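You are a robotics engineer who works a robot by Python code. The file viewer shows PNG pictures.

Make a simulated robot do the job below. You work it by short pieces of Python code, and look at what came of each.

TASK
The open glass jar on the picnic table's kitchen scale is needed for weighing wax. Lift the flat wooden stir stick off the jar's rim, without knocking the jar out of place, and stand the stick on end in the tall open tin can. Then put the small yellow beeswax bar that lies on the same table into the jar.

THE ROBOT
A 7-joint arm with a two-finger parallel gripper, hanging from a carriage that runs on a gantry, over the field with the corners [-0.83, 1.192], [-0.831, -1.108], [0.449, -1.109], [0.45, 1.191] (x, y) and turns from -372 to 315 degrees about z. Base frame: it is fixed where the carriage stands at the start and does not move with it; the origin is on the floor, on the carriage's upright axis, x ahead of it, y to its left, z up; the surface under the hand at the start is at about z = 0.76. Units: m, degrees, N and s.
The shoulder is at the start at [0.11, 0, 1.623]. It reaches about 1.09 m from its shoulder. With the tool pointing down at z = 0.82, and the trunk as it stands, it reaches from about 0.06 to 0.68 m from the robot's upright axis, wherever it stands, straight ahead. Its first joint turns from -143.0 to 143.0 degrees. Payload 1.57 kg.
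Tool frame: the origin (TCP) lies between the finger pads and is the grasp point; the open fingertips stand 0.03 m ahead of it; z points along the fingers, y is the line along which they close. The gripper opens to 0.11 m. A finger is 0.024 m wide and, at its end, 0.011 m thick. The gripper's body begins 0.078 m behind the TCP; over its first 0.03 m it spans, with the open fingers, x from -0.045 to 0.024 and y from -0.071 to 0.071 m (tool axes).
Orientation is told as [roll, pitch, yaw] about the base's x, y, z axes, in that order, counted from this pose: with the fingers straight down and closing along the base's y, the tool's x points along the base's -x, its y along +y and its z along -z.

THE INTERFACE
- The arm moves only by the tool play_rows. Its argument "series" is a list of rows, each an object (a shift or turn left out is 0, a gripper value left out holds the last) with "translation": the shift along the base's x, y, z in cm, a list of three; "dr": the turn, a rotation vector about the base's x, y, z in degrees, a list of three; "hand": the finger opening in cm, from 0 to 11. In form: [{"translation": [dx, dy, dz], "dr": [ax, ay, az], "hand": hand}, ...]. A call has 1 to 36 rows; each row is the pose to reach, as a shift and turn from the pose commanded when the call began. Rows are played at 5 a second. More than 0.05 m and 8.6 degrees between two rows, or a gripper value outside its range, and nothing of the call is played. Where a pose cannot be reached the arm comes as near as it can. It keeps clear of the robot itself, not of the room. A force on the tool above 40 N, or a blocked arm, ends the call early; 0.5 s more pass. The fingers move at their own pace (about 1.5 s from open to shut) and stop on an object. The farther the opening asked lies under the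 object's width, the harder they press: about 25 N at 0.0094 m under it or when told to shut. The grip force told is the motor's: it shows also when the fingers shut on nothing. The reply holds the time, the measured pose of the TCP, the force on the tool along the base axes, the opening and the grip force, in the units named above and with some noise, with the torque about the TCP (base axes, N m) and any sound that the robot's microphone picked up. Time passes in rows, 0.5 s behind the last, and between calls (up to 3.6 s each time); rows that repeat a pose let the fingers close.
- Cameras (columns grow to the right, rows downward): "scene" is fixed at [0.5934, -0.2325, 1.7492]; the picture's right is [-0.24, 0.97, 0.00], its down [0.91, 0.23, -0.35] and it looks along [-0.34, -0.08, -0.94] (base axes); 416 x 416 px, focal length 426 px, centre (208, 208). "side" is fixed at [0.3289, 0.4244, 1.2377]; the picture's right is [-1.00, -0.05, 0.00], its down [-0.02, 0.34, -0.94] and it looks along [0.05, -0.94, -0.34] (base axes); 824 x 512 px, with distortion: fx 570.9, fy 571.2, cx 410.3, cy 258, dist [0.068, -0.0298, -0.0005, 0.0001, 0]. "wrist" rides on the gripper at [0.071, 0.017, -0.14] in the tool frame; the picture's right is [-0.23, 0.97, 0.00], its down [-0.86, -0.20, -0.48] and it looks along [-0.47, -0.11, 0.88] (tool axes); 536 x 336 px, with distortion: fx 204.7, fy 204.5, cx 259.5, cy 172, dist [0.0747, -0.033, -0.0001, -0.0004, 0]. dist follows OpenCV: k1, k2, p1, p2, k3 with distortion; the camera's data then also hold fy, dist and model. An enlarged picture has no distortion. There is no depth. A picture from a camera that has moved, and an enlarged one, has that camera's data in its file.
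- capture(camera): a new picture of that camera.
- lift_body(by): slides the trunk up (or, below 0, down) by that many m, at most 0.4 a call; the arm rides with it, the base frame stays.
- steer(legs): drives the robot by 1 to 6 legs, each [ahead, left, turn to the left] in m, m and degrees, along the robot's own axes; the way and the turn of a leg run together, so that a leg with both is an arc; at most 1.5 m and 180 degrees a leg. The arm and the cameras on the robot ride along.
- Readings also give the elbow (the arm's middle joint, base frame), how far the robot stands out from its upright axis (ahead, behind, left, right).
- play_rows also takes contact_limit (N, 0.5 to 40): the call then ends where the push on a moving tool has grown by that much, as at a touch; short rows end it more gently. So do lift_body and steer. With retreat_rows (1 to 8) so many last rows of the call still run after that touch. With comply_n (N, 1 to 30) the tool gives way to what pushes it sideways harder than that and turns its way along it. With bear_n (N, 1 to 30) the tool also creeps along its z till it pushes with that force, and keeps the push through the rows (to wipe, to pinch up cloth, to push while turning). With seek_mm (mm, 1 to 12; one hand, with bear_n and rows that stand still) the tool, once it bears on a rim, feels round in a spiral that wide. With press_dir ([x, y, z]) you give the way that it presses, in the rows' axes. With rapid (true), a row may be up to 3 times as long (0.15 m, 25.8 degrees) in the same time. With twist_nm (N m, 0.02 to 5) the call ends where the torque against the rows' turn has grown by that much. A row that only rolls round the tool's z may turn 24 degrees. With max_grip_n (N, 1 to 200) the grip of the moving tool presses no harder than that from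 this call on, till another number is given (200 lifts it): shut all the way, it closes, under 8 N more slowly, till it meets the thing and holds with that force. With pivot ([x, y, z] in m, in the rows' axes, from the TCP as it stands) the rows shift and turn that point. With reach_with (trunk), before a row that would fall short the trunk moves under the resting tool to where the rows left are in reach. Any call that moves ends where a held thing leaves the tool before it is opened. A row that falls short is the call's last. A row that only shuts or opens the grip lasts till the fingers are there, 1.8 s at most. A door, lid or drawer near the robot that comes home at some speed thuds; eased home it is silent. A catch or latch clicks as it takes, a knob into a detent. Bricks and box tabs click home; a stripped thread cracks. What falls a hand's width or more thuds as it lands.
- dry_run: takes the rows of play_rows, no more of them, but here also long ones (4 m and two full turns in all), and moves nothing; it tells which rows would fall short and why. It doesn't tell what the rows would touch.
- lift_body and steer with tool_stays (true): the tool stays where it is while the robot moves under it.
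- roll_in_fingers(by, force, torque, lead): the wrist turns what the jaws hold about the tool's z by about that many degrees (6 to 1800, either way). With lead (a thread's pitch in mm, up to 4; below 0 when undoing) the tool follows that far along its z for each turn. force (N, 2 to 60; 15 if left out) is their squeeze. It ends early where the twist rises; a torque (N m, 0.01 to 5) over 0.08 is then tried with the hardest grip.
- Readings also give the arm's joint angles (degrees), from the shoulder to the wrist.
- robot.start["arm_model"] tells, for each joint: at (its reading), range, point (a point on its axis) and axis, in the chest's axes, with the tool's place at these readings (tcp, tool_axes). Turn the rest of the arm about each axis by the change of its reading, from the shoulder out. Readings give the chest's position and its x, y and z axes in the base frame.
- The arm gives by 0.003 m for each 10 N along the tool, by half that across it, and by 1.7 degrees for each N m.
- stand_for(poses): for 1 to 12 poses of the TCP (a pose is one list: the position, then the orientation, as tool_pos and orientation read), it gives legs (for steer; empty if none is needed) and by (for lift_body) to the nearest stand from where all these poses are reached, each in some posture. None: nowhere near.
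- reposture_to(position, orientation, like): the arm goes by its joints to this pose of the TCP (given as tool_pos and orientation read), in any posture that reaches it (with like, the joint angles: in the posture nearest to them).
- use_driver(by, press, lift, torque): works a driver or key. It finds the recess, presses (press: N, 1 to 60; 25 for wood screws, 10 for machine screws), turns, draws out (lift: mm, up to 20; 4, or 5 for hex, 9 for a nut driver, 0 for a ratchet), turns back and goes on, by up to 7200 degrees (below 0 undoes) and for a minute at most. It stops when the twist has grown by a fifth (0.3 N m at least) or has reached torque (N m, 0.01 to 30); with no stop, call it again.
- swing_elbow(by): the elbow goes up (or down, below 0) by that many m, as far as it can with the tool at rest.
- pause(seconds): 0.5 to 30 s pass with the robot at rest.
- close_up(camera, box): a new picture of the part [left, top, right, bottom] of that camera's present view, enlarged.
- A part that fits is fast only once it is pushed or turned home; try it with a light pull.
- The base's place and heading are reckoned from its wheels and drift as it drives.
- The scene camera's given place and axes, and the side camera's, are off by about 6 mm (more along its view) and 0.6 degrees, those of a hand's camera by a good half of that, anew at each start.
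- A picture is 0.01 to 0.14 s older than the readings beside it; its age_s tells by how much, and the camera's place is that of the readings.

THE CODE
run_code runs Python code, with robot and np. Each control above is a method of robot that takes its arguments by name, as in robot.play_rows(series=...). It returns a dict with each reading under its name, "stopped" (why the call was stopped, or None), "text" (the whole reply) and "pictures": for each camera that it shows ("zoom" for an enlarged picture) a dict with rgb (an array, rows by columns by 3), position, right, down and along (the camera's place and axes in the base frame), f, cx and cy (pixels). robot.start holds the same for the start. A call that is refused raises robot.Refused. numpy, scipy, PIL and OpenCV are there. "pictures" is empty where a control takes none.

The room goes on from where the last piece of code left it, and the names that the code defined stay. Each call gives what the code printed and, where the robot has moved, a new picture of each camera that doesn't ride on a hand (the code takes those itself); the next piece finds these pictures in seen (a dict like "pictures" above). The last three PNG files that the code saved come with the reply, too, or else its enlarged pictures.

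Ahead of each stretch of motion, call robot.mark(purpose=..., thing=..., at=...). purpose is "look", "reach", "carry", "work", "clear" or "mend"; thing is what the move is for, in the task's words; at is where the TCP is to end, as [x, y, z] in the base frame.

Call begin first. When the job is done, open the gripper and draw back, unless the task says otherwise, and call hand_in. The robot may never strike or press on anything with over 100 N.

Request:
begin()

```text
The code runs in /workdir/runs/start0.
clock: 0.0
tool_pos: [0.2243, -0.6247, 1.1329]
orientation: [-0.1, 0.0, 0.1]
contact_force: [-0.4, -0.2, 0.7]
ft_torque: [0.04, -0.01, 0.02]
opening: 0.1103
grip_force: 0.0
joint angles: [36.4, 28.4, 29.0, 2.2, 4.2, -32.0, -94.0]
elbow: [0.2378, -0.4059, 1.4347]
trunk travel left (down, up): [-0.476, 0.119]
robot x, y, heading: [-0.002, -0.0011, -0.2]
stands out: [0.346, 0.14, 0.106, 0.695]
chest position: [0.0012, -0.0008, 1.5382]
chest axes: [[1.0, 0.0, 0.0], [0.0, 1.0, 0.0], [0.0, 0.0, 1.0]]
at 0 s; pictures: scene, side
```

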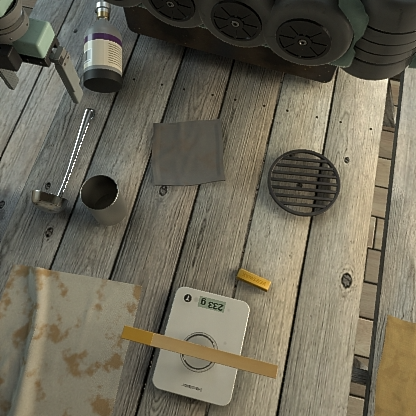

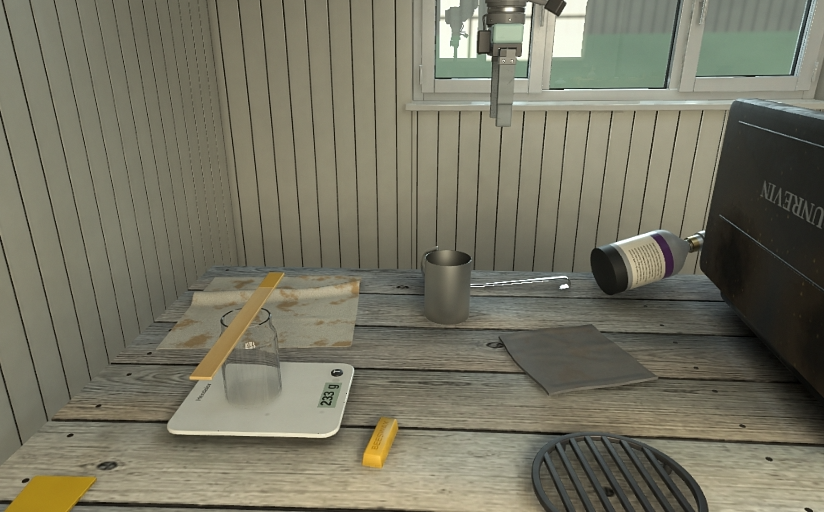

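```python
import numpy as np, cv2
from PIL import Image
print({k:(v if k not in('pictures','text') else None) for k,v in robot.start.items()})
for k,p in robot.start['pictures'].items():
    print(k,{a:b for a,b in p.items() if a!='rgb'})
r=robot.close_up(camera='scene',box=[110,250,290,416]); z1=r['pictures']['zoom']
r=robot.close_up(camera='side',box=[150,250,420,480]); z2=r['pictures']['zoom']
r=robot.capture(camera='wrist'); w0=r['pictures']['wrist']
print({a:b for a,b in z1.items() if a!='rgb'},z1['rgb'].shape)
print({a:b for a,b in z2.items() if a!='rgb'},z2['rgb'].shape)
print({a:b for a,b in w0.items() if a!='rgb'},w0['rgb'].shape)
Image.fromarray(z1['rgb']).save('a.png');Image.fromarray(z2['rgb']).save('b.png');Image.fromarray(w0['rgb']).resize((1072,672),Image.LANCZOS).save('c.png')
```

```text
{'stopped': None, 'text': None, 'clock': 0.0, 'tool_pos': [0.2243, -0.6247, 1.1329], 'orientation': [-0.1, 0.0, 0.1], 'contact_force': [-0.4, -0.2, 0.7], 'ft_torque': [0.04, -0.01, 0.02], 'opening': 0.1103, 'grip_force': 0.0, 'joint angles': [36.4, 28.4, 29.0, 2.2, 4.2, -32.0, -94.0], 'elbow': [0.2378, -0.4059, 1.4347], 'trunk travel left (down, up)': [-0.476, 0.119], 'robot x, y, heading': [-0.002, -0.0011, -0.2], 'stands out': [0.346, 0.14, 0.106, 0.695], 'chest position': [0.0012, -0.0008, 1.5382], 'chest axes': [[1.0, 0.0, 0.0], [0.0, 1.0, 0.0], [0.0, 0.0, 1.0]], 'pictures': None, 'arm_model': {'at': [36.38, 28.37, 29.04, 2.18, 4.16, -32.03, -94.0], 'range': [[-141.0, 141.0], [-24.0, 37.0], [-36.0, 36.0], [-17.0, 37.0], [-164.0, 164.0], [-39.0, 39.0], [-172.0, 172.0]], 'point': [[0.11, 0.0, 0.085], [0.1788, -0.0507, -0.093], [0.258, -0.1483, -0.1034], [0.2384, -0.4079, -0.1004], [0.234, -0.4725, -0.0935], [0.2236, -0.6241, -0.1709], [0.2236, -0.6241, -0.2309]], 'axis':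 [[0.0, 0.0, -1.0], [-1.7792, -2.4154, 0.0], [-0.1373, 0.1011, -1.9927], [-3.9779, 0.3036, 0.2894], [-0.068, -0.992, 0.1063], [-2.993, 0.2051, 0.0007], [-0.0002, -0.0002, -1.0]], 'slides': [False, False, False, False, False, False, False], 'tcp': [0.2235, -0.6241, -0.4039], 'tool_axes': [[-1.0, -0.0013, 0.0002], [-0.0013, 1.0, -0.0002], [-0.0002, -0.0002, -1.0]]}}
scene {'position': array([ 0.5934, -0.2325,  1.7492]), 'right': array([-0.2449,  0.9695,  0.    ]), 'down': array([ 0.9097,  0.2298, -0.346 ]), 'along': array([-0.3354, -0.0847, -0.9382]), 'f': 426.4, 'cx': 208.0, 'cy': 208.0, 'age_s': 0.11}
wrist {'position': array([ 0.1516, -0.6078,  1.2744]), 'right': array([ 2.258e-01,  9.741e-01, -5.000e-04]), 'down': array([ 0.8553, -0.198 ,  0.4788]), 'along': array([ 0.4664, -0.1085, -0.8779]), 'f': 204.7, 'cx': 259.5, 'cy': 172.0, 'fy': 204.5, 'dist': array([ 0.0747, -0.033 , -0.0001, -0.0004,  0.    ]), 'model': 'radial', 'age_s': 0.092}
side {'position': array([0.3289, 0.4244, 1.2377]), 'right': array([-0.9987, -0.0508,  0.    ]), 'down': array([-0.0175,  0.3439, -0.9388]), 'along': array([ 0.0477, -0.9376, -0.3443]), 'f': 570.9, 'cx': 410.3, 'cy': 258.0, 'fy': 571.2, 'dist': array([ 0.068 , -0.0298, -0.0005,  0.0001,  0.    ]), 'model': 'radial', 'age_s': 0.125}
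{'position': array([ 0.5934, -0.2325,  1.7492]), 'right': array([-0.2449,  0.9695,  0.    ]), 'down': array([ 0.9097,  0.2298, -0.346 ]), 'along': array([-0.3354, -0.0847, -0.9382]), 'f': 985.4, 'cx': 226.5, 'cy': -64.7, 'age_s': 0.11} (416, 416, 3)
{'position': array([0.3289, 0.4244, 1.2377]), 'right': array([-0.9987, -0.0508,  0.    ]), 'down': array([-0.0175,  0.3439, -0.9388]), 'along': array([ 0.0477, -0.9376, -0.3443]), 'f': 1280.1, 'cx': 689.3, 'cy': 17.9, 'age_s': 0.125} (511, 824, 3)
{'position': array([ 0.1516, -0.6078,  1.2744]), 'right': array([ 2.258e-01,  9.741e-01, -5.000e-04]), 'down': array([ 0.8553, -0.198 ,  0.4788]), 'along': array([ 0.4664, -0.1085, -0.8779]), 'f': 204.7, 'cx': 259.5, 'cy': 172.0, 'fy': 204.5, 'dist': array([ 0.0747, -0.033 , -0.0001, -0.0004,  0.    ]), 'model': 'radial', 'age_s': 0.092} (336, 536, 3)
at 0 s; pictures: a.png, b.png, c.png
```

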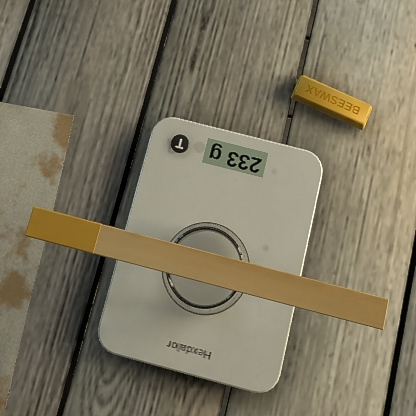

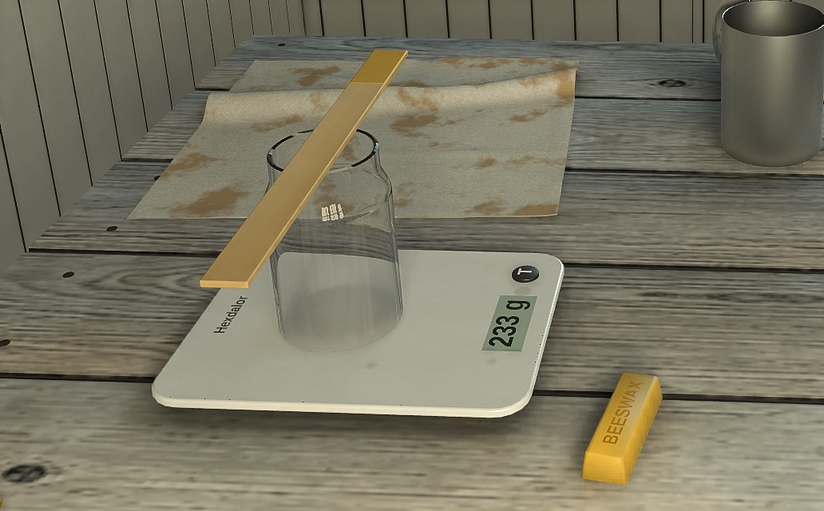

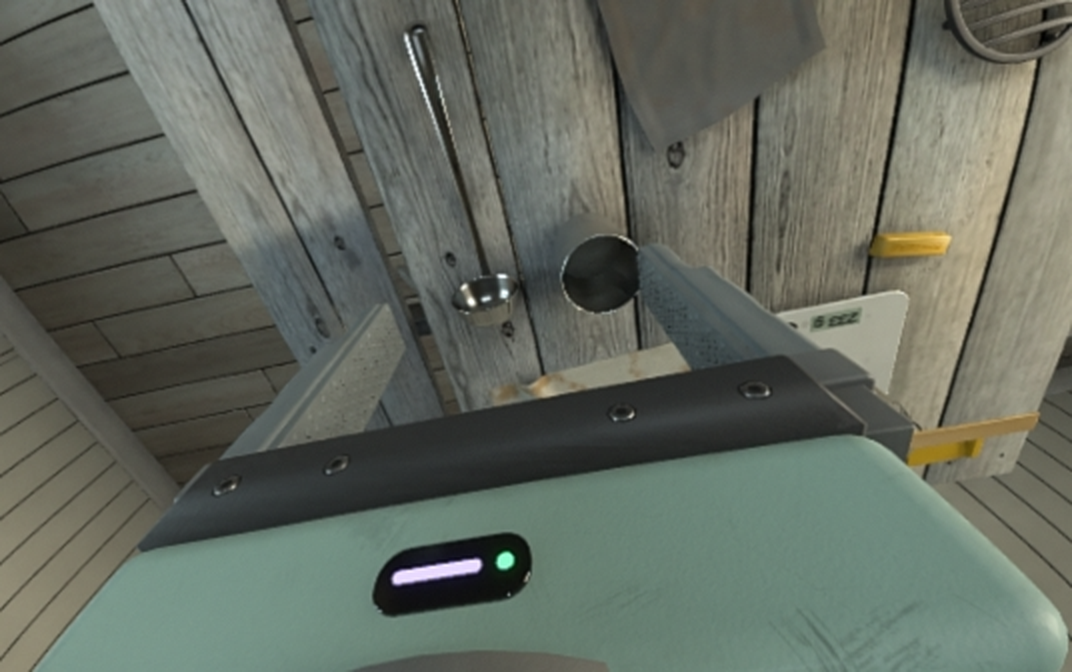

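```python
def zoom(cam,box,name=None,scale=None):
    z=robot.close_up(camera=cam,box=box)['pictures']['zoom']
    if name:
        im=Image.fromarray(z['rgb'])
        if scale: im=im.resize((im.width*scale,im.height*scale),Image.BICUBIC)
        im.save(name)
    return z
zc1=zoom('scene',[65,160,140,235],'a.png',2)
zc2=zoom('side',[370,230,530,330],'b.png')
zc3=zoom('wrist',[252,100,348,160],'c.png',2)
```

```text
at 0 s; pictures: a.png, b.png, c.png
```

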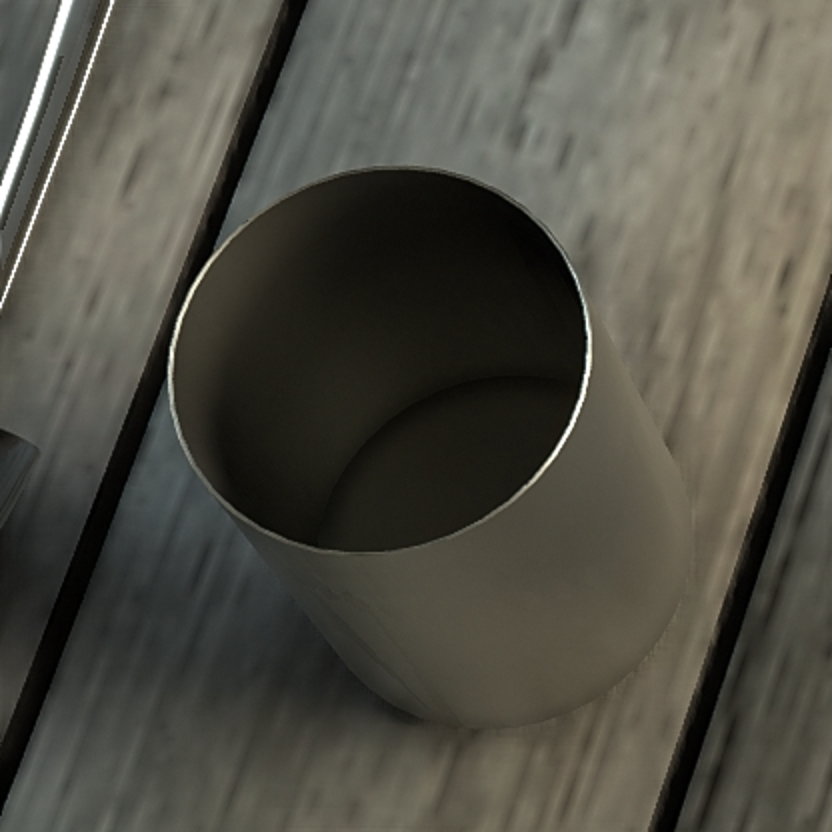

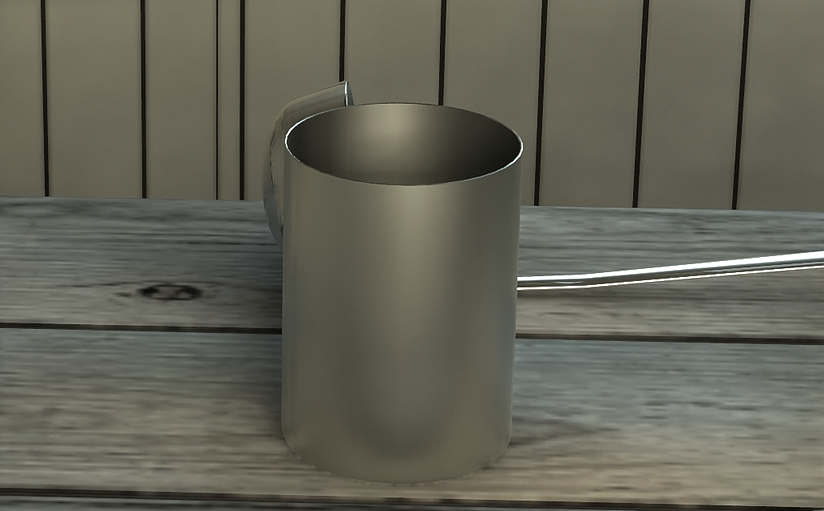

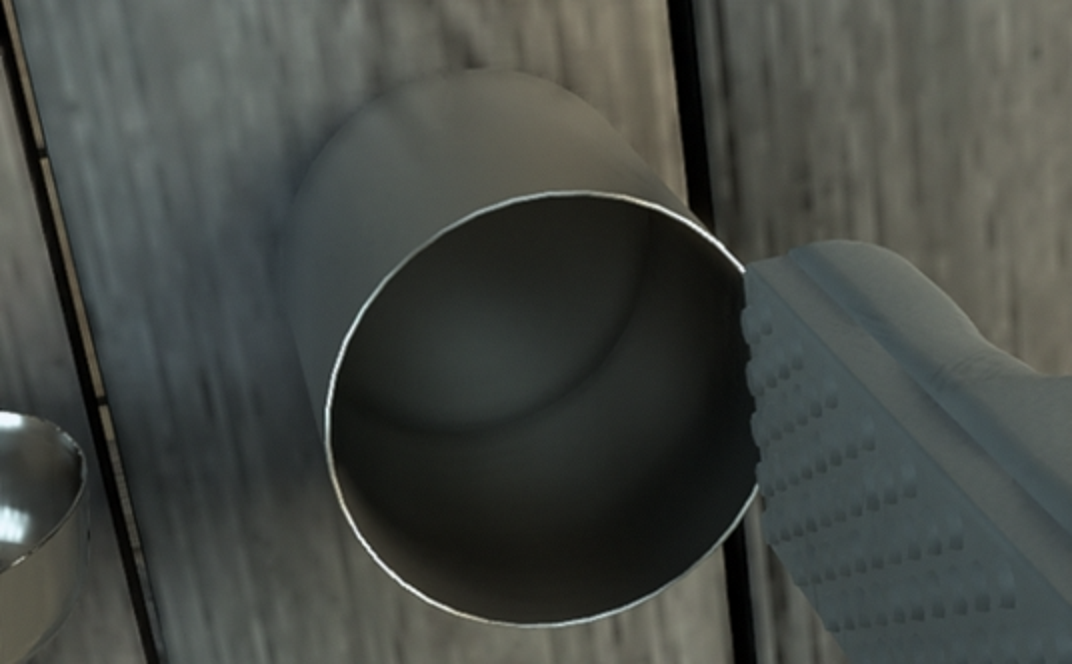

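```python
def ray(p,u,v):
    fy=p.get('fy',p['f'])
    if 'dist' in p:
        K=np.array([[p['f'],0,p['cx']],[0,fy,p['cy']],[0,0,1.]])
        x,y=cv2.undistortPoints(np.array([[[u,v]]],float),K,np.array(p['dist'],float))[0,0]
    else: x,y=(u-p['cx'])/p['f'],(v-p['cy'])/fy
    d=np.array(p['along'])+x*np.array(p['right'])+y*np.array(p['down'])
    return np.array(p['position']),d/np.linalg.norm(d)
def proj(p,X):
    d=np.atleast_2d(X)-p['position']; z=d@p['along']; x=d@p['right']/z; y=d@p['down']/z
    if 'dist' in p:
        k1,k2,p1,p2,k3=p['dist']; r2=x*x+y*y; s=1+k1*r2+k2*r2*r2+k3*r2**3
        x,y=x*s+2*p1*x*y+p2*(r2+2*x*x), y*s+p1*(r2+2*y*y)+2*p2*x*y
    return np.stack([p['cx']+p['f']*x,p['cy']+p.get('fy',p['f'])*y],-1)
def tri(*obs):
    A=np.zeros((3,3));b=np.zeros(3);rs=[ray(*o) for o in obs]
    for o,d in rs:
        M=np.eye(3)-np.outer(d,d);A+=M;b+=M@o
    X=np.linalg.solve(A,b)
    return X,[round(float(np.linalg.norm(np.cross(X-o,d))),4) for o,d in rs]
def onz(p,u,v,z):
    o,d=ray(p,u,v);return o+d*(z-o[2])/d[2]
np.set_printoptions(precision=4,suppress=True)
print('can rim',tri((zc1,380/2,359/2),(zc2,404,143),(zc3,560/2,408/2)))
print('can rim',tri((zc1,380/2,359/2),(zc2,404,143)))
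print('can bot',tri((zc1,502/2,550/2),(zc2,397,432)))
# stick corners
for n,a,b in [('far,-x',(33,206),(408,51)),('far,+x',(25,236),(375,50)),('near,-x',(389,299),(247,283)),('near,+x',(383,329),(201,282))]:
    print(n,tri((z1,*a),(z2,*b)))
print('jar rim',tri((z1,205,267),(z2,323,152)))
for n,a,b in [('wax far -x',(302,75),(657,376)),('far +x',(293,94),(624,373)),('near -x',(372,104),(624,457)),('near+x',(364,123),(586,452))]:
    print(n,tri((z1,*a),(z2,*b)))
print('T',tri((z1,179,144),(z2,525,273)))
sc=robot.start['pictures']['scene'];sd=robot.start['pictures']['side']
print('knot',tri((sc,163,190),(sd,494,345),(w0,676/2,155/2)))
print('knot',tri((sc,346.5,280),(sd,107,465.5)))
```

```text
can rim (array([ 0.3061, -0.5546,  0.8781]), [0.002, 0.0036, 0.0027])
can rim (array([ 0.308 , -0.5513,  0.8814]), [0.0017, 0.0017])
can bot (array([ 0.3075, -0.5517,  0.768 ]), [0.0021, 0.0021])
far,-x (array([ 0.5662, -0.4044,  0.9056]), [0.0035, 0.0035])
far,+x (array([ 0.59  , -0.4034,  0.9061]), [0.003, 0.003])
near,-x (array([ 0.5659, -0.1037,  0.9036]), [0.0046, 0.0046])
near,+x (array([ 0.5889, -0.104 ,  0.9032]), [0.0045, 0.0045])
jar rim (array([ 0.5781, -0.2539,  0.9001]), [0.0042, 0.0042])
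wax far -x (array([ 0.3764, -0.2099,  0.781 ]), [0.0039, 0.0039])
far +x (array([ 0.3966, -0.2143,  0.7791]), [0.0037, 0.0037])
near -x (array([ 0.3883, -0.1366,  0.7818]), [0.0043, 0.0043])
near+x (array([ 0.4088, -0.1403,  0.7814]), [0.0047, 0.0047])
T (array([ 0.4722, -0.3103,  0.7862]), [0.0035, 0.0035])
knot (array([ 0.2273, -0.4441,  0.7647]), [0.005, 0.0035, 0.0023])
knot (array([0.4731, 0.0407, 0.9671]), [0.105, 0.105])
at 0 s; pictures: none, as the robot has not moved
```

```python
zg1=zoom('scene',[0,15,100,115],'a.png',2)
zg2=zoom('side',[400,0,620,137],'b.png')
zj1=zoom('scene',[163,318,235,390],'c.png',2)
```

```text
at 0 s; pictures: a.png, b.png, c.png
```

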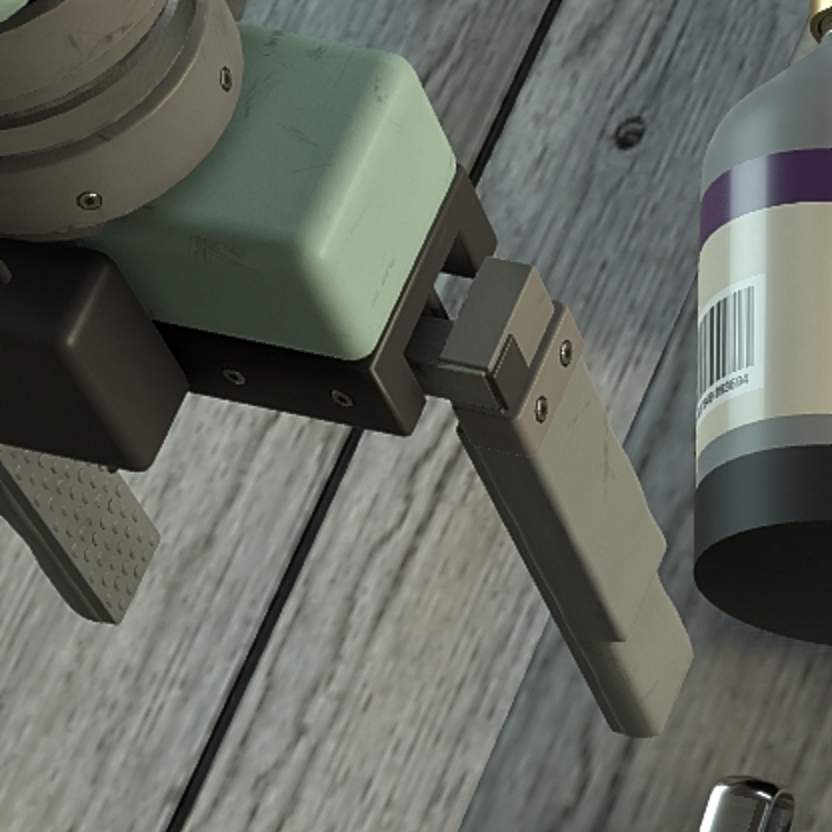

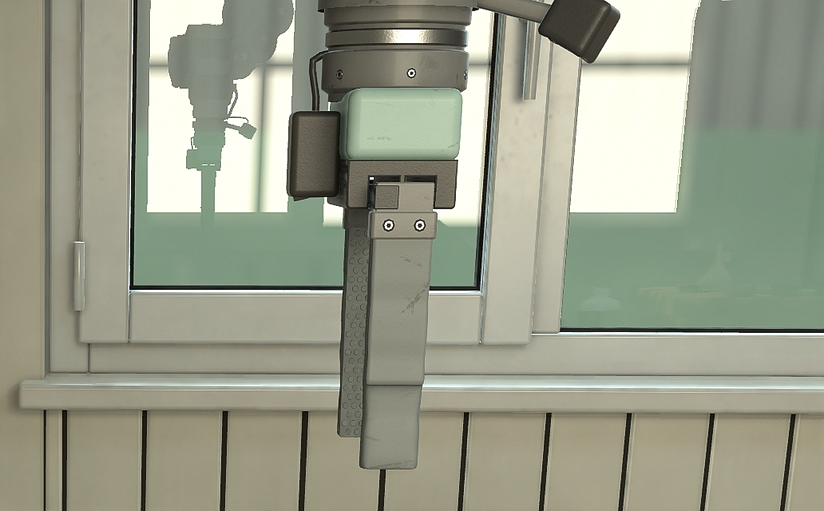

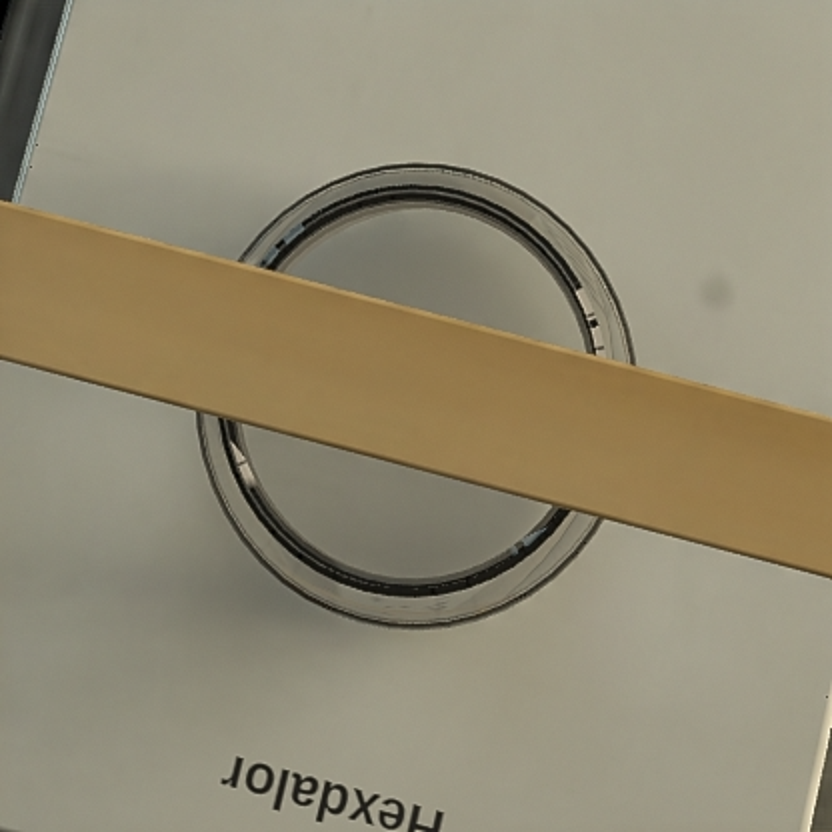

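```python
zj2=zoom('side',[165,298,345,410],'a.png',2)
zw1=zoom('scene',[220,245,290,315],'b.png',2)
zw2=zoom('side',[312,400,450,486],'c.png',2)
```

```text
at 0 s; pictures: a.png, b.png, c.png
```

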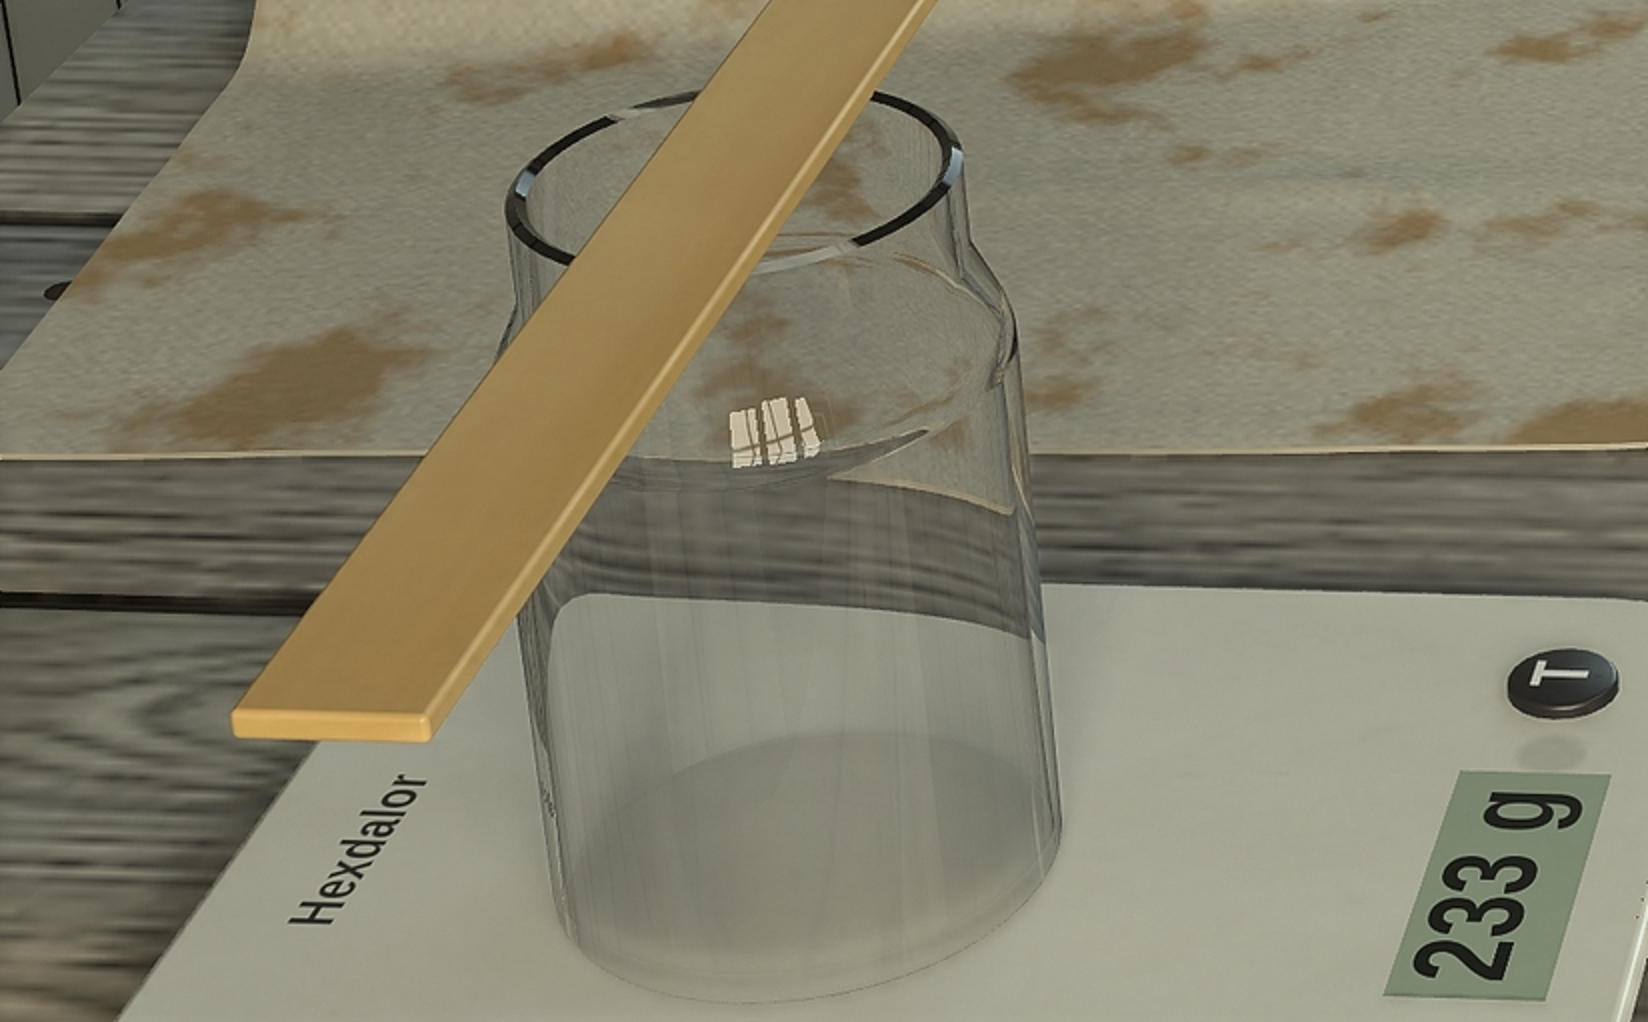

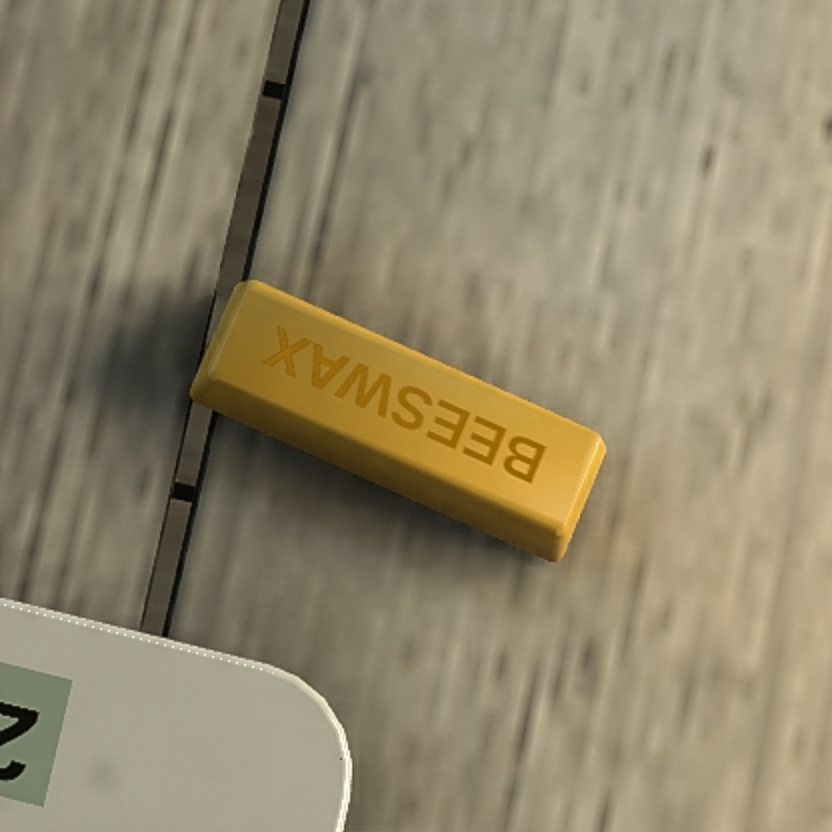

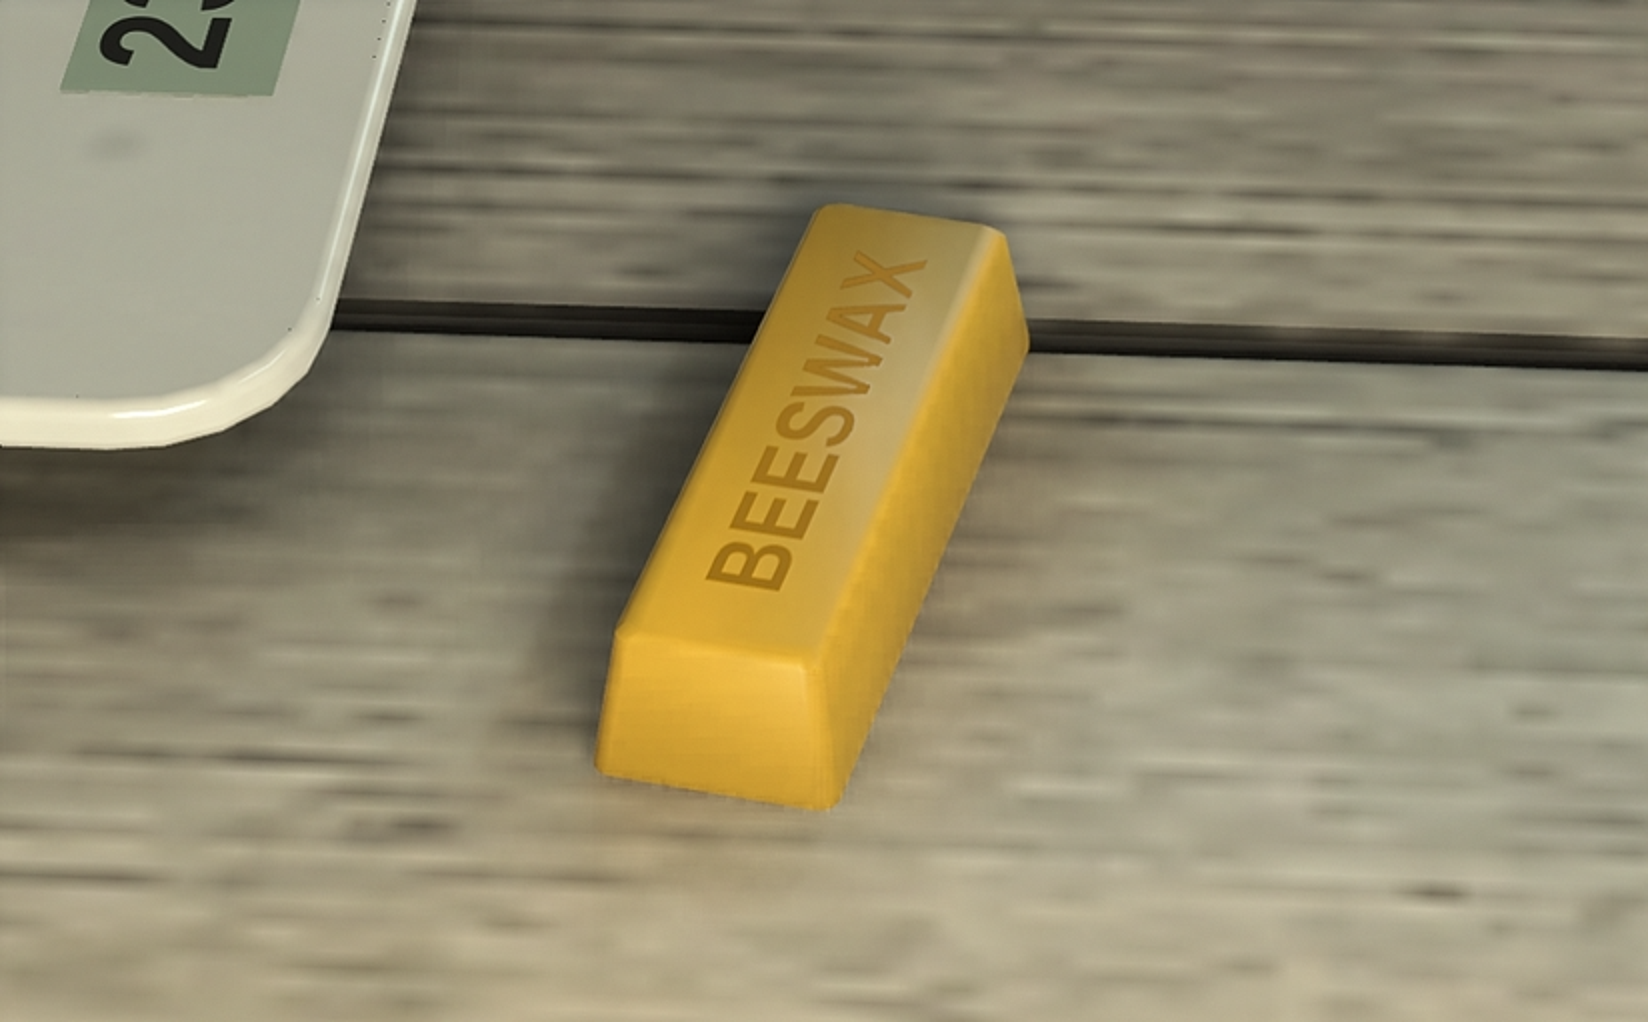

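```python
zwa=zoom('wrist',[380,100,500,175],'a.png',2)
zwb=zoom('wrist',[290,0,430,88],'b.png',2)
zwc=zoom('wrist',[440,180,536,240],'c.png',2)
```

```text
at 0 s; pictures: a.png, b.png, c.png
```

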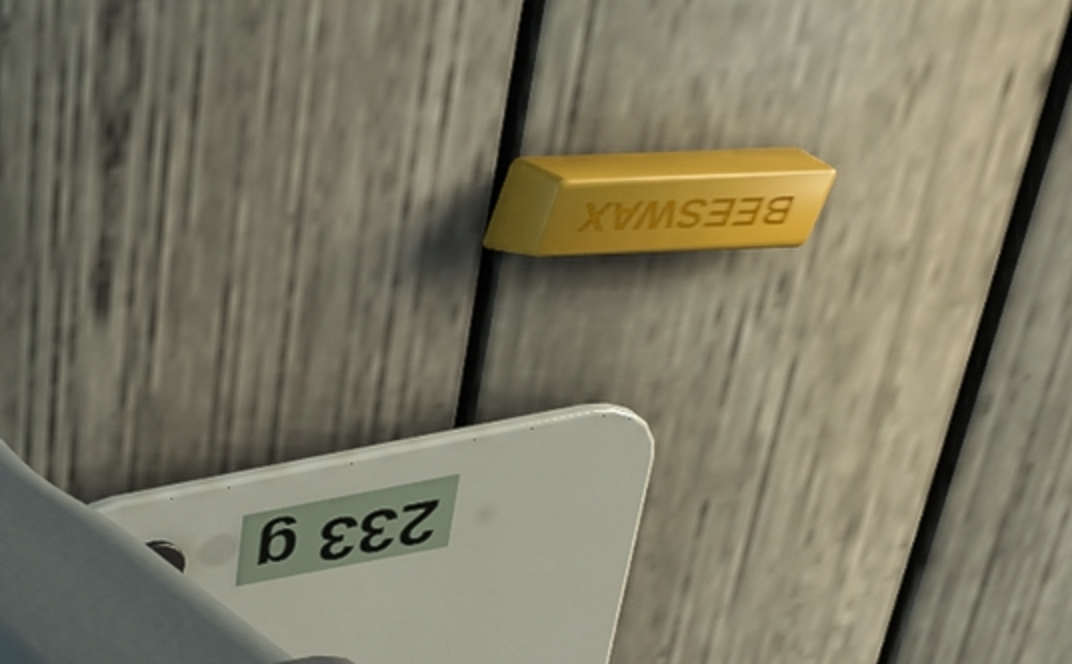

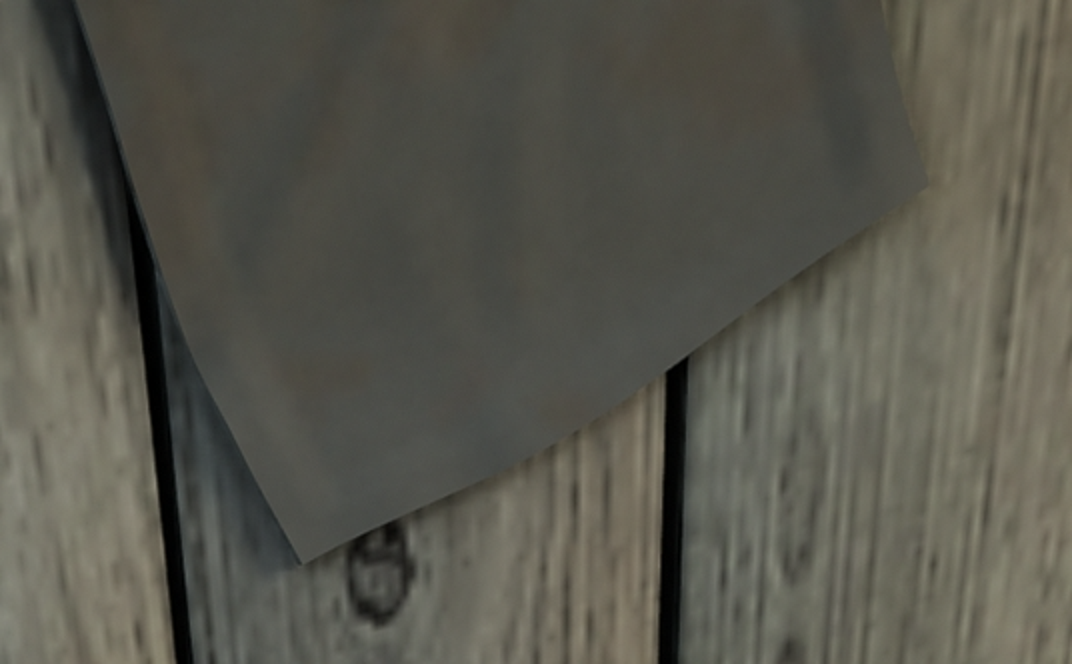

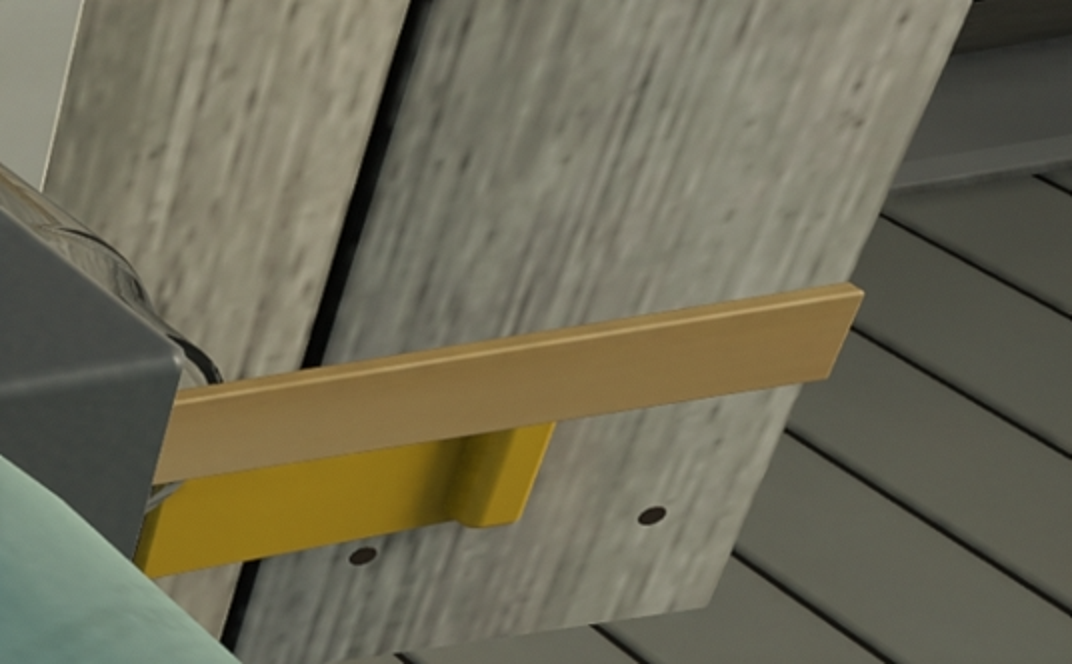

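```python
zta=zoom('scene',[135,105,235,205],'a.png',2)
ztb=zoom('side',[470,295,670,420],'b.png',2)
zwd=zoom('wrist',[160,110,350,228],'c.png',2)
```

```text
at 0 s; pictures: a.png, b.png, c.png
```

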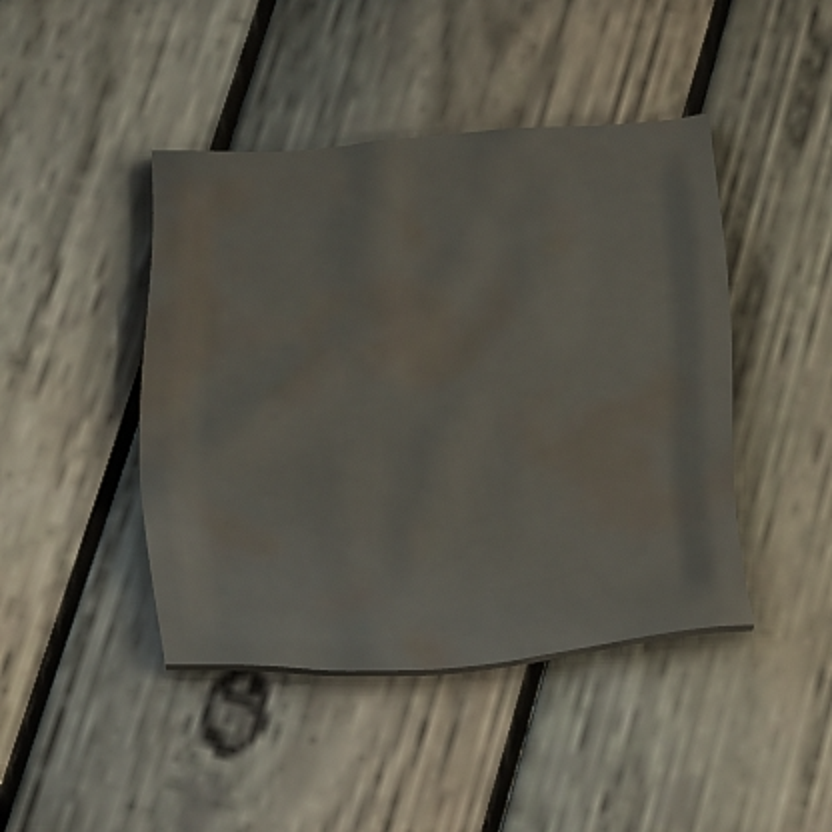

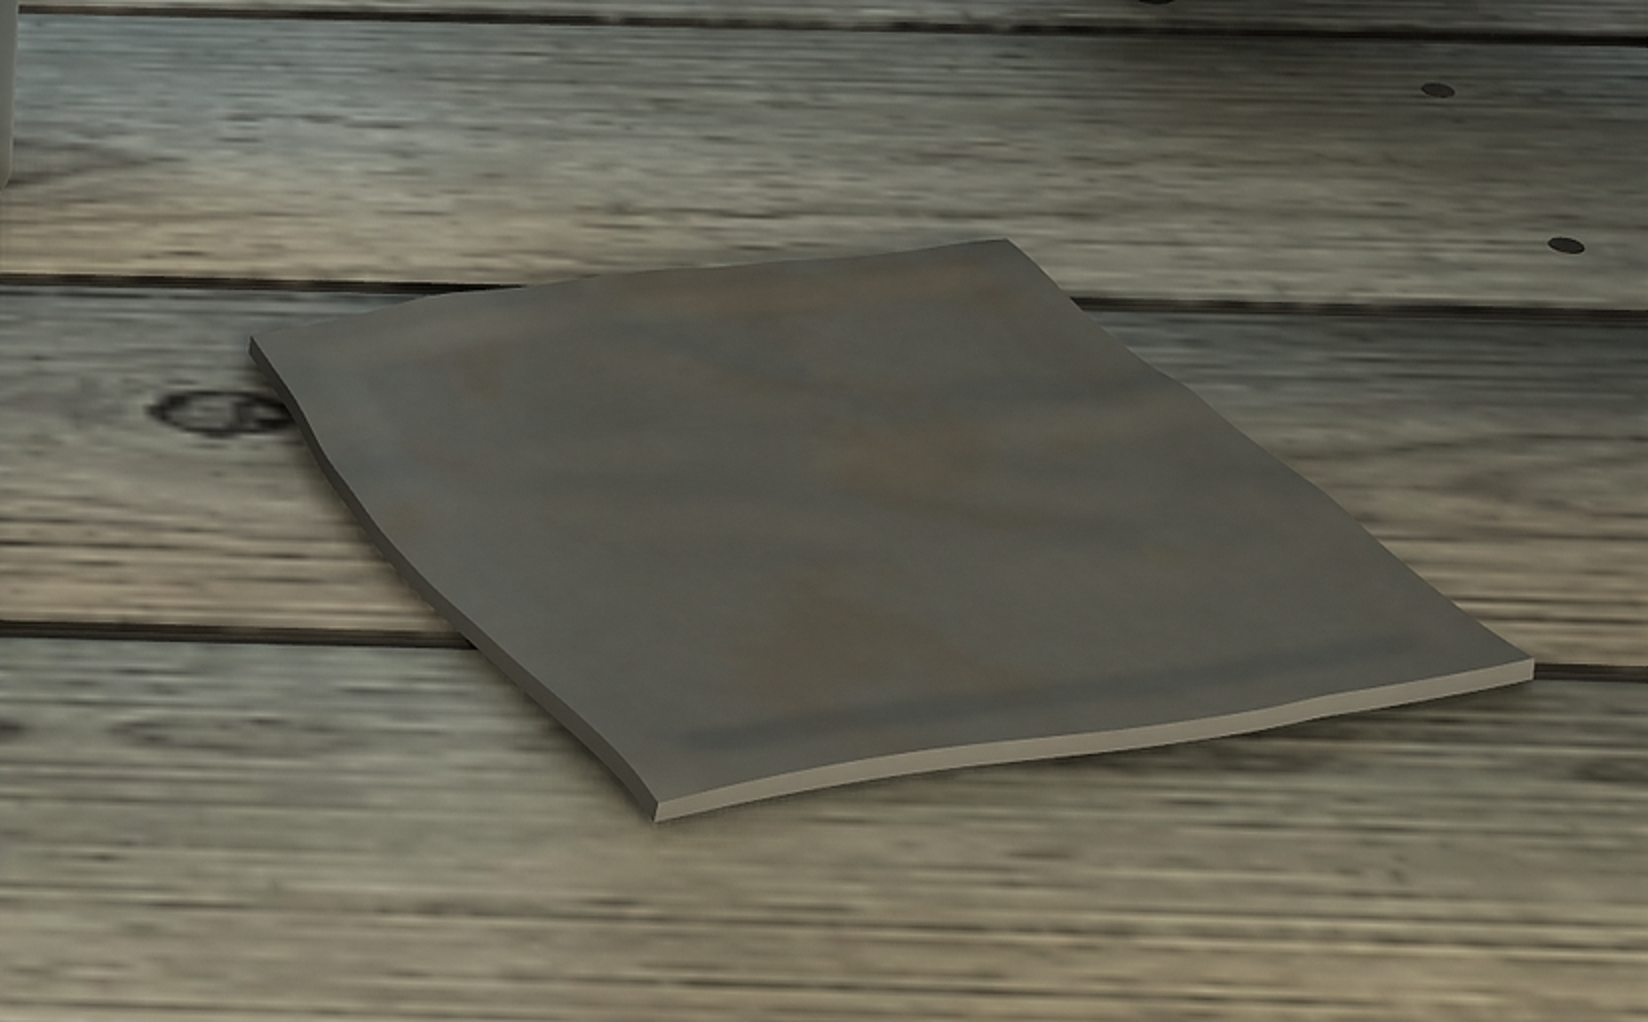

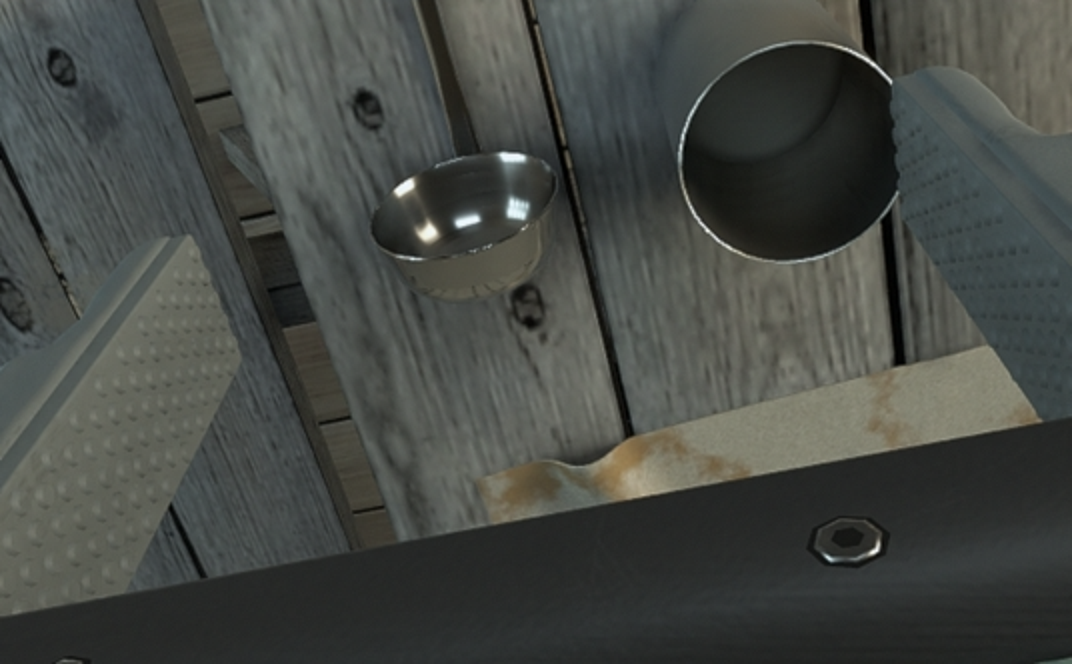

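```python
from scipy.spatial.transform import Rotation as Rot, Slerp
from scipy.optimize import least_squares
def camname(p):
    if np.allclose(p['position'],sc['position'],atol=1e-3): return 'scene'
    if np.allclose(p['position'],sd['position'],atol=1e-3): return 'side'
    return 'wrist'
CAL={k:np.zeros(6) for k in('scene','side','wrist')}
def fix(p,cal=None):
    c=(cal or CAL)[camname(p)]
    M=np.stack([p['right'],p['down'],p['along']],1)
    M2=M@Rot.from_rotvec(c[3:]).as_matrix()
    q=dict(p);q['position']=p['position']+M@c[:3];q['right'],q['down'],q['along']=M2.T
    return q
h=lambda p,u,v,s=1:(p,u/2,v/2,s)
o=lambda p,u,v,s=1:(p,u,v,s)
PTS={
'cl1':[h(zta,166,664),h(ztb,251,336),h(zwb,302,564)],
'cl2':[h(zta,753,625),h(ztb,659,802),h(zwb,929,185)],
'cl3':[h(zta,709,114),h(ztb,1534,658)],
'cl4':[h(zta,152,151),h(ztb,1007,238)],
'd1':[o(z1,208,138),h(zj2,1611,774),h(zwa,244,515)],
'd2':[o(z1,202,162.5),h(zj2,1461,771),h(zwa,236,586)],
'd3':[h(zw1,72,681),h(zj2,1546,1000),h(zwa,460,474)],
'd4':[h(zw1,44,807),h(zj2,1383,995),h(zwa,448,545)],
'sNm':[o(z1,388.5,299.5),h(zj2,432,713,2),h(zwc,864,292,1.5)],
'sNp':[o(z1,383,329),h(zj2,232,710,2),h(zwc,829,378,1.5)],
'sFm':[o(z1,33,206),o(z2,408,51)],
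'sFp':[o(z1,25,236),o(z2,375,50)],
'B1':[h(zw1,546,446),h(zw2,706,579,2),h(zwa,795,196)],
'B2':[h(zw1,531,484),h(zw2,779,591,2),h(zwa,783,224)],
'can':[h(zc1,380,359,2),o(zc2,404,143,2),h(zc3,560,408,4)],
'scrA':[h(zg1,566,352),o(zg2,419.5,225)],
'scrB':[h(zg1,542,408),o(zg2,388.5,225)],
'ring':[h(zg1,225,77),o(zg2,411,73)],
'tipA':[h(zg1,121,624,2),o(zg2,338,437,2),h(zwd,241,358,3)],
'tipB':[h(zg1,160,540,2),h(zwd,190,235,3)],
'tipC':[h(zwd,893,80,3)],
}
T0=np.array(robot.start['tool_pos'])
def extra(P):
    r=[((P['scrA'][0]+P['scrB'][0])/2-T0[0])/0.0007,(P['scrA'][2]-P['scrB'][2])/0.0005]
    r+=list((P['tipA']-(T0+[0.012,-0.055,-0.03]))/0.0012)
    r+=list((P['tipB']-(T0+[-0.012,-0.055,-0.03]))/0.0012)
    r+=list((P['tipC']-(T0+[-0.012,0.055,-0.03]))/0.0012)
    r+=[(P['sNm'][2]+P['sNp'][2]-P['sFm'][2]-P['sFp'][2])/0.001]
    return r
EXTRA=[extra]
def bundle(verbose=True):
    names=list(PTS)
    X0=[tri(*[(fix(p),u,v) for p,u,v,s in PTS[n]])[0] if len(PTS[n])>1 else (lambda o,d:o+0.2*d)(*ray(*PTS[n][0][:3])) for n in names]
    sig={'scene':[.005,.005,.009]+[np.radians(.5)]*3,'side':[.005,.005,.009]+[np.radians(.5)]*3,'wrist':[.003,.003,.004]+[np.radians(.3)]*3}
    def un(x): return {k:x[6*i:6*i+6] for i,k in enumerate(CAL)},dict(zip(names,x[18:].reshape(-1,3)))
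    def f(x):
        cal,P=un(x);r=[];cache={}
        for k in cal: r+=list(cal[k]/sig[k])
        for n in names:
            for p,u,v,s in PTS[n]:
                if id(p) not in cache: cache[id(p)]=fix(p,cal)
                r+=list((proj(cache[id(p)],P[n])[0]-[u,v])/(0.7*s))
        for e in EXTRA: r+=e(P)
        return np.array(r)
    s=least_squares(f,np.concatenate([np.concatenate(list(CAL.values())),np.ravel(X0)]),x_scale=0.001,loss='soft_l1',f_scale=2)
    cal,P=un(s.x);CAL.update(cal)
    sd_=np.sqrt(np.diag(np.linalg.inv(s.jac.T@s.jac)))[18:].reshape(-1,3)
    if verbose:
        print('cost',s.cost,len(s.fun)-len(s.x))
        for k in cal: print(k,cal[k][:3],np.degrees(cal[k][3:]))
        for n,e in zip(names,sd_): print(n,P[n],e,[round(float(np.linalg.norm(proj(fix(p),P[n])[0]-[u,v])),1) for p,u,v,_ in PTS[n]])
    return P
P=bundle()
```

```text
cost 108.63202307525931 55
scene [-0.0003  0.0035  0.0021] [-0.3424 -0.1206  0.339 ]
side [-0.0002  0.0043  0.0091] [-0.1793 -0.0303  0.2543]
wrist [0.0021 0.0031 0.0014] [ 0.0969  0.091  -0.0845]
cl1 [ 0.2234 -0.4655  0.7628] [0.0016 0.0016 0.0025] [0.6, 0.1, 0.4]
cl2 [ 0.1682 -0.2967  0.762 ] [0.0019 0.0024 0.0025] [0.2, 0.3, 0.3]
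cl3 [-0.0013 -0.3507  0.7622] [0.0022 0.0023 0.0027] [0.0, 0.0]
cl4 [ 0.0537 -0.5197  0.7619] [0.0019 0.0016 0.0026] [0.1, 0.1]
d1 [ 0.4644 -0.2871  0.7769] [0.0024 0.0026 0.0025] [0.2, 0.2, 0.4]
d2 [ 0.4883 -0.2871  0.7769] [0.0025 0.0026 0.0026] [0.1, 0.0, 0.0]
d3 [ 0.4644 -0.2271  0.7769] [0.0025 0.0029 0.0026] [0.1, 0.2, 0.2]
d4 [ 0.4884 -0.227   0.777 ] [0.0026 0.0029 0.0026] [0.2, 0.4, 0.5]
sNm [ 0.5705 -0.1074  0.8972] [0.0029 0.0036 0.0023] [0.5, 0.8, 0.3]
sNp [ 0.594  -0.1069  0.8973] [0.003  0.0036 0.0023] [0.8, 0.8, 0.3]
sFm [ 0.5701 -0.4083  0.8968] [0.0025 0.0021 0.0022] [0.2, 0.2]
sFp [ 0.5939 -0.4076  0.8974] [0.0027 0.0022 0.0023] [0.7, 0.6]
B1 [ 0.3998 -0.1492  0.7752] [0.0024 0.0033 0.0026] [1.2, 35.5, 1.3]
B2 [ 0.4065 -0.15    0.7733] [0.0025 0.0033 0.0026] [0.9, 33.5, 1.8]
can [ 0.3107 -0.554   0.8712] [0.0014 0.0013 0.002 ] [1.3, 0.3, 5.4]
scrA [ 0.2173 -0.5515  1.2054] [0.0006 0.0012 0.0012] [0.0, 0.1]
scrB [ 0.2303 -0.5514  1.2054] [0.0006 0.0012 0.0012] [0.0, 0.1]
ring [ 0.2196 -0.5923  1.2661] [0.0007 0.0012 0.0014] [0.1, 0.1]
tipA [ 0.2361 -0.6801  1.1031] [0.0007 0.0009 0.0009] [1.1, 1.4, 1.2]
tipB [ 0.213  -0.6805  1.1027] [0.0007 0.0009 0.001 ] [0.6, 0.6]
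tipC [ 0.2126 -0.5687  1.1032] [0.0008 0.001  0.0012] [0.9]
at 0 s; pictures: none, as the robot has not moved
```

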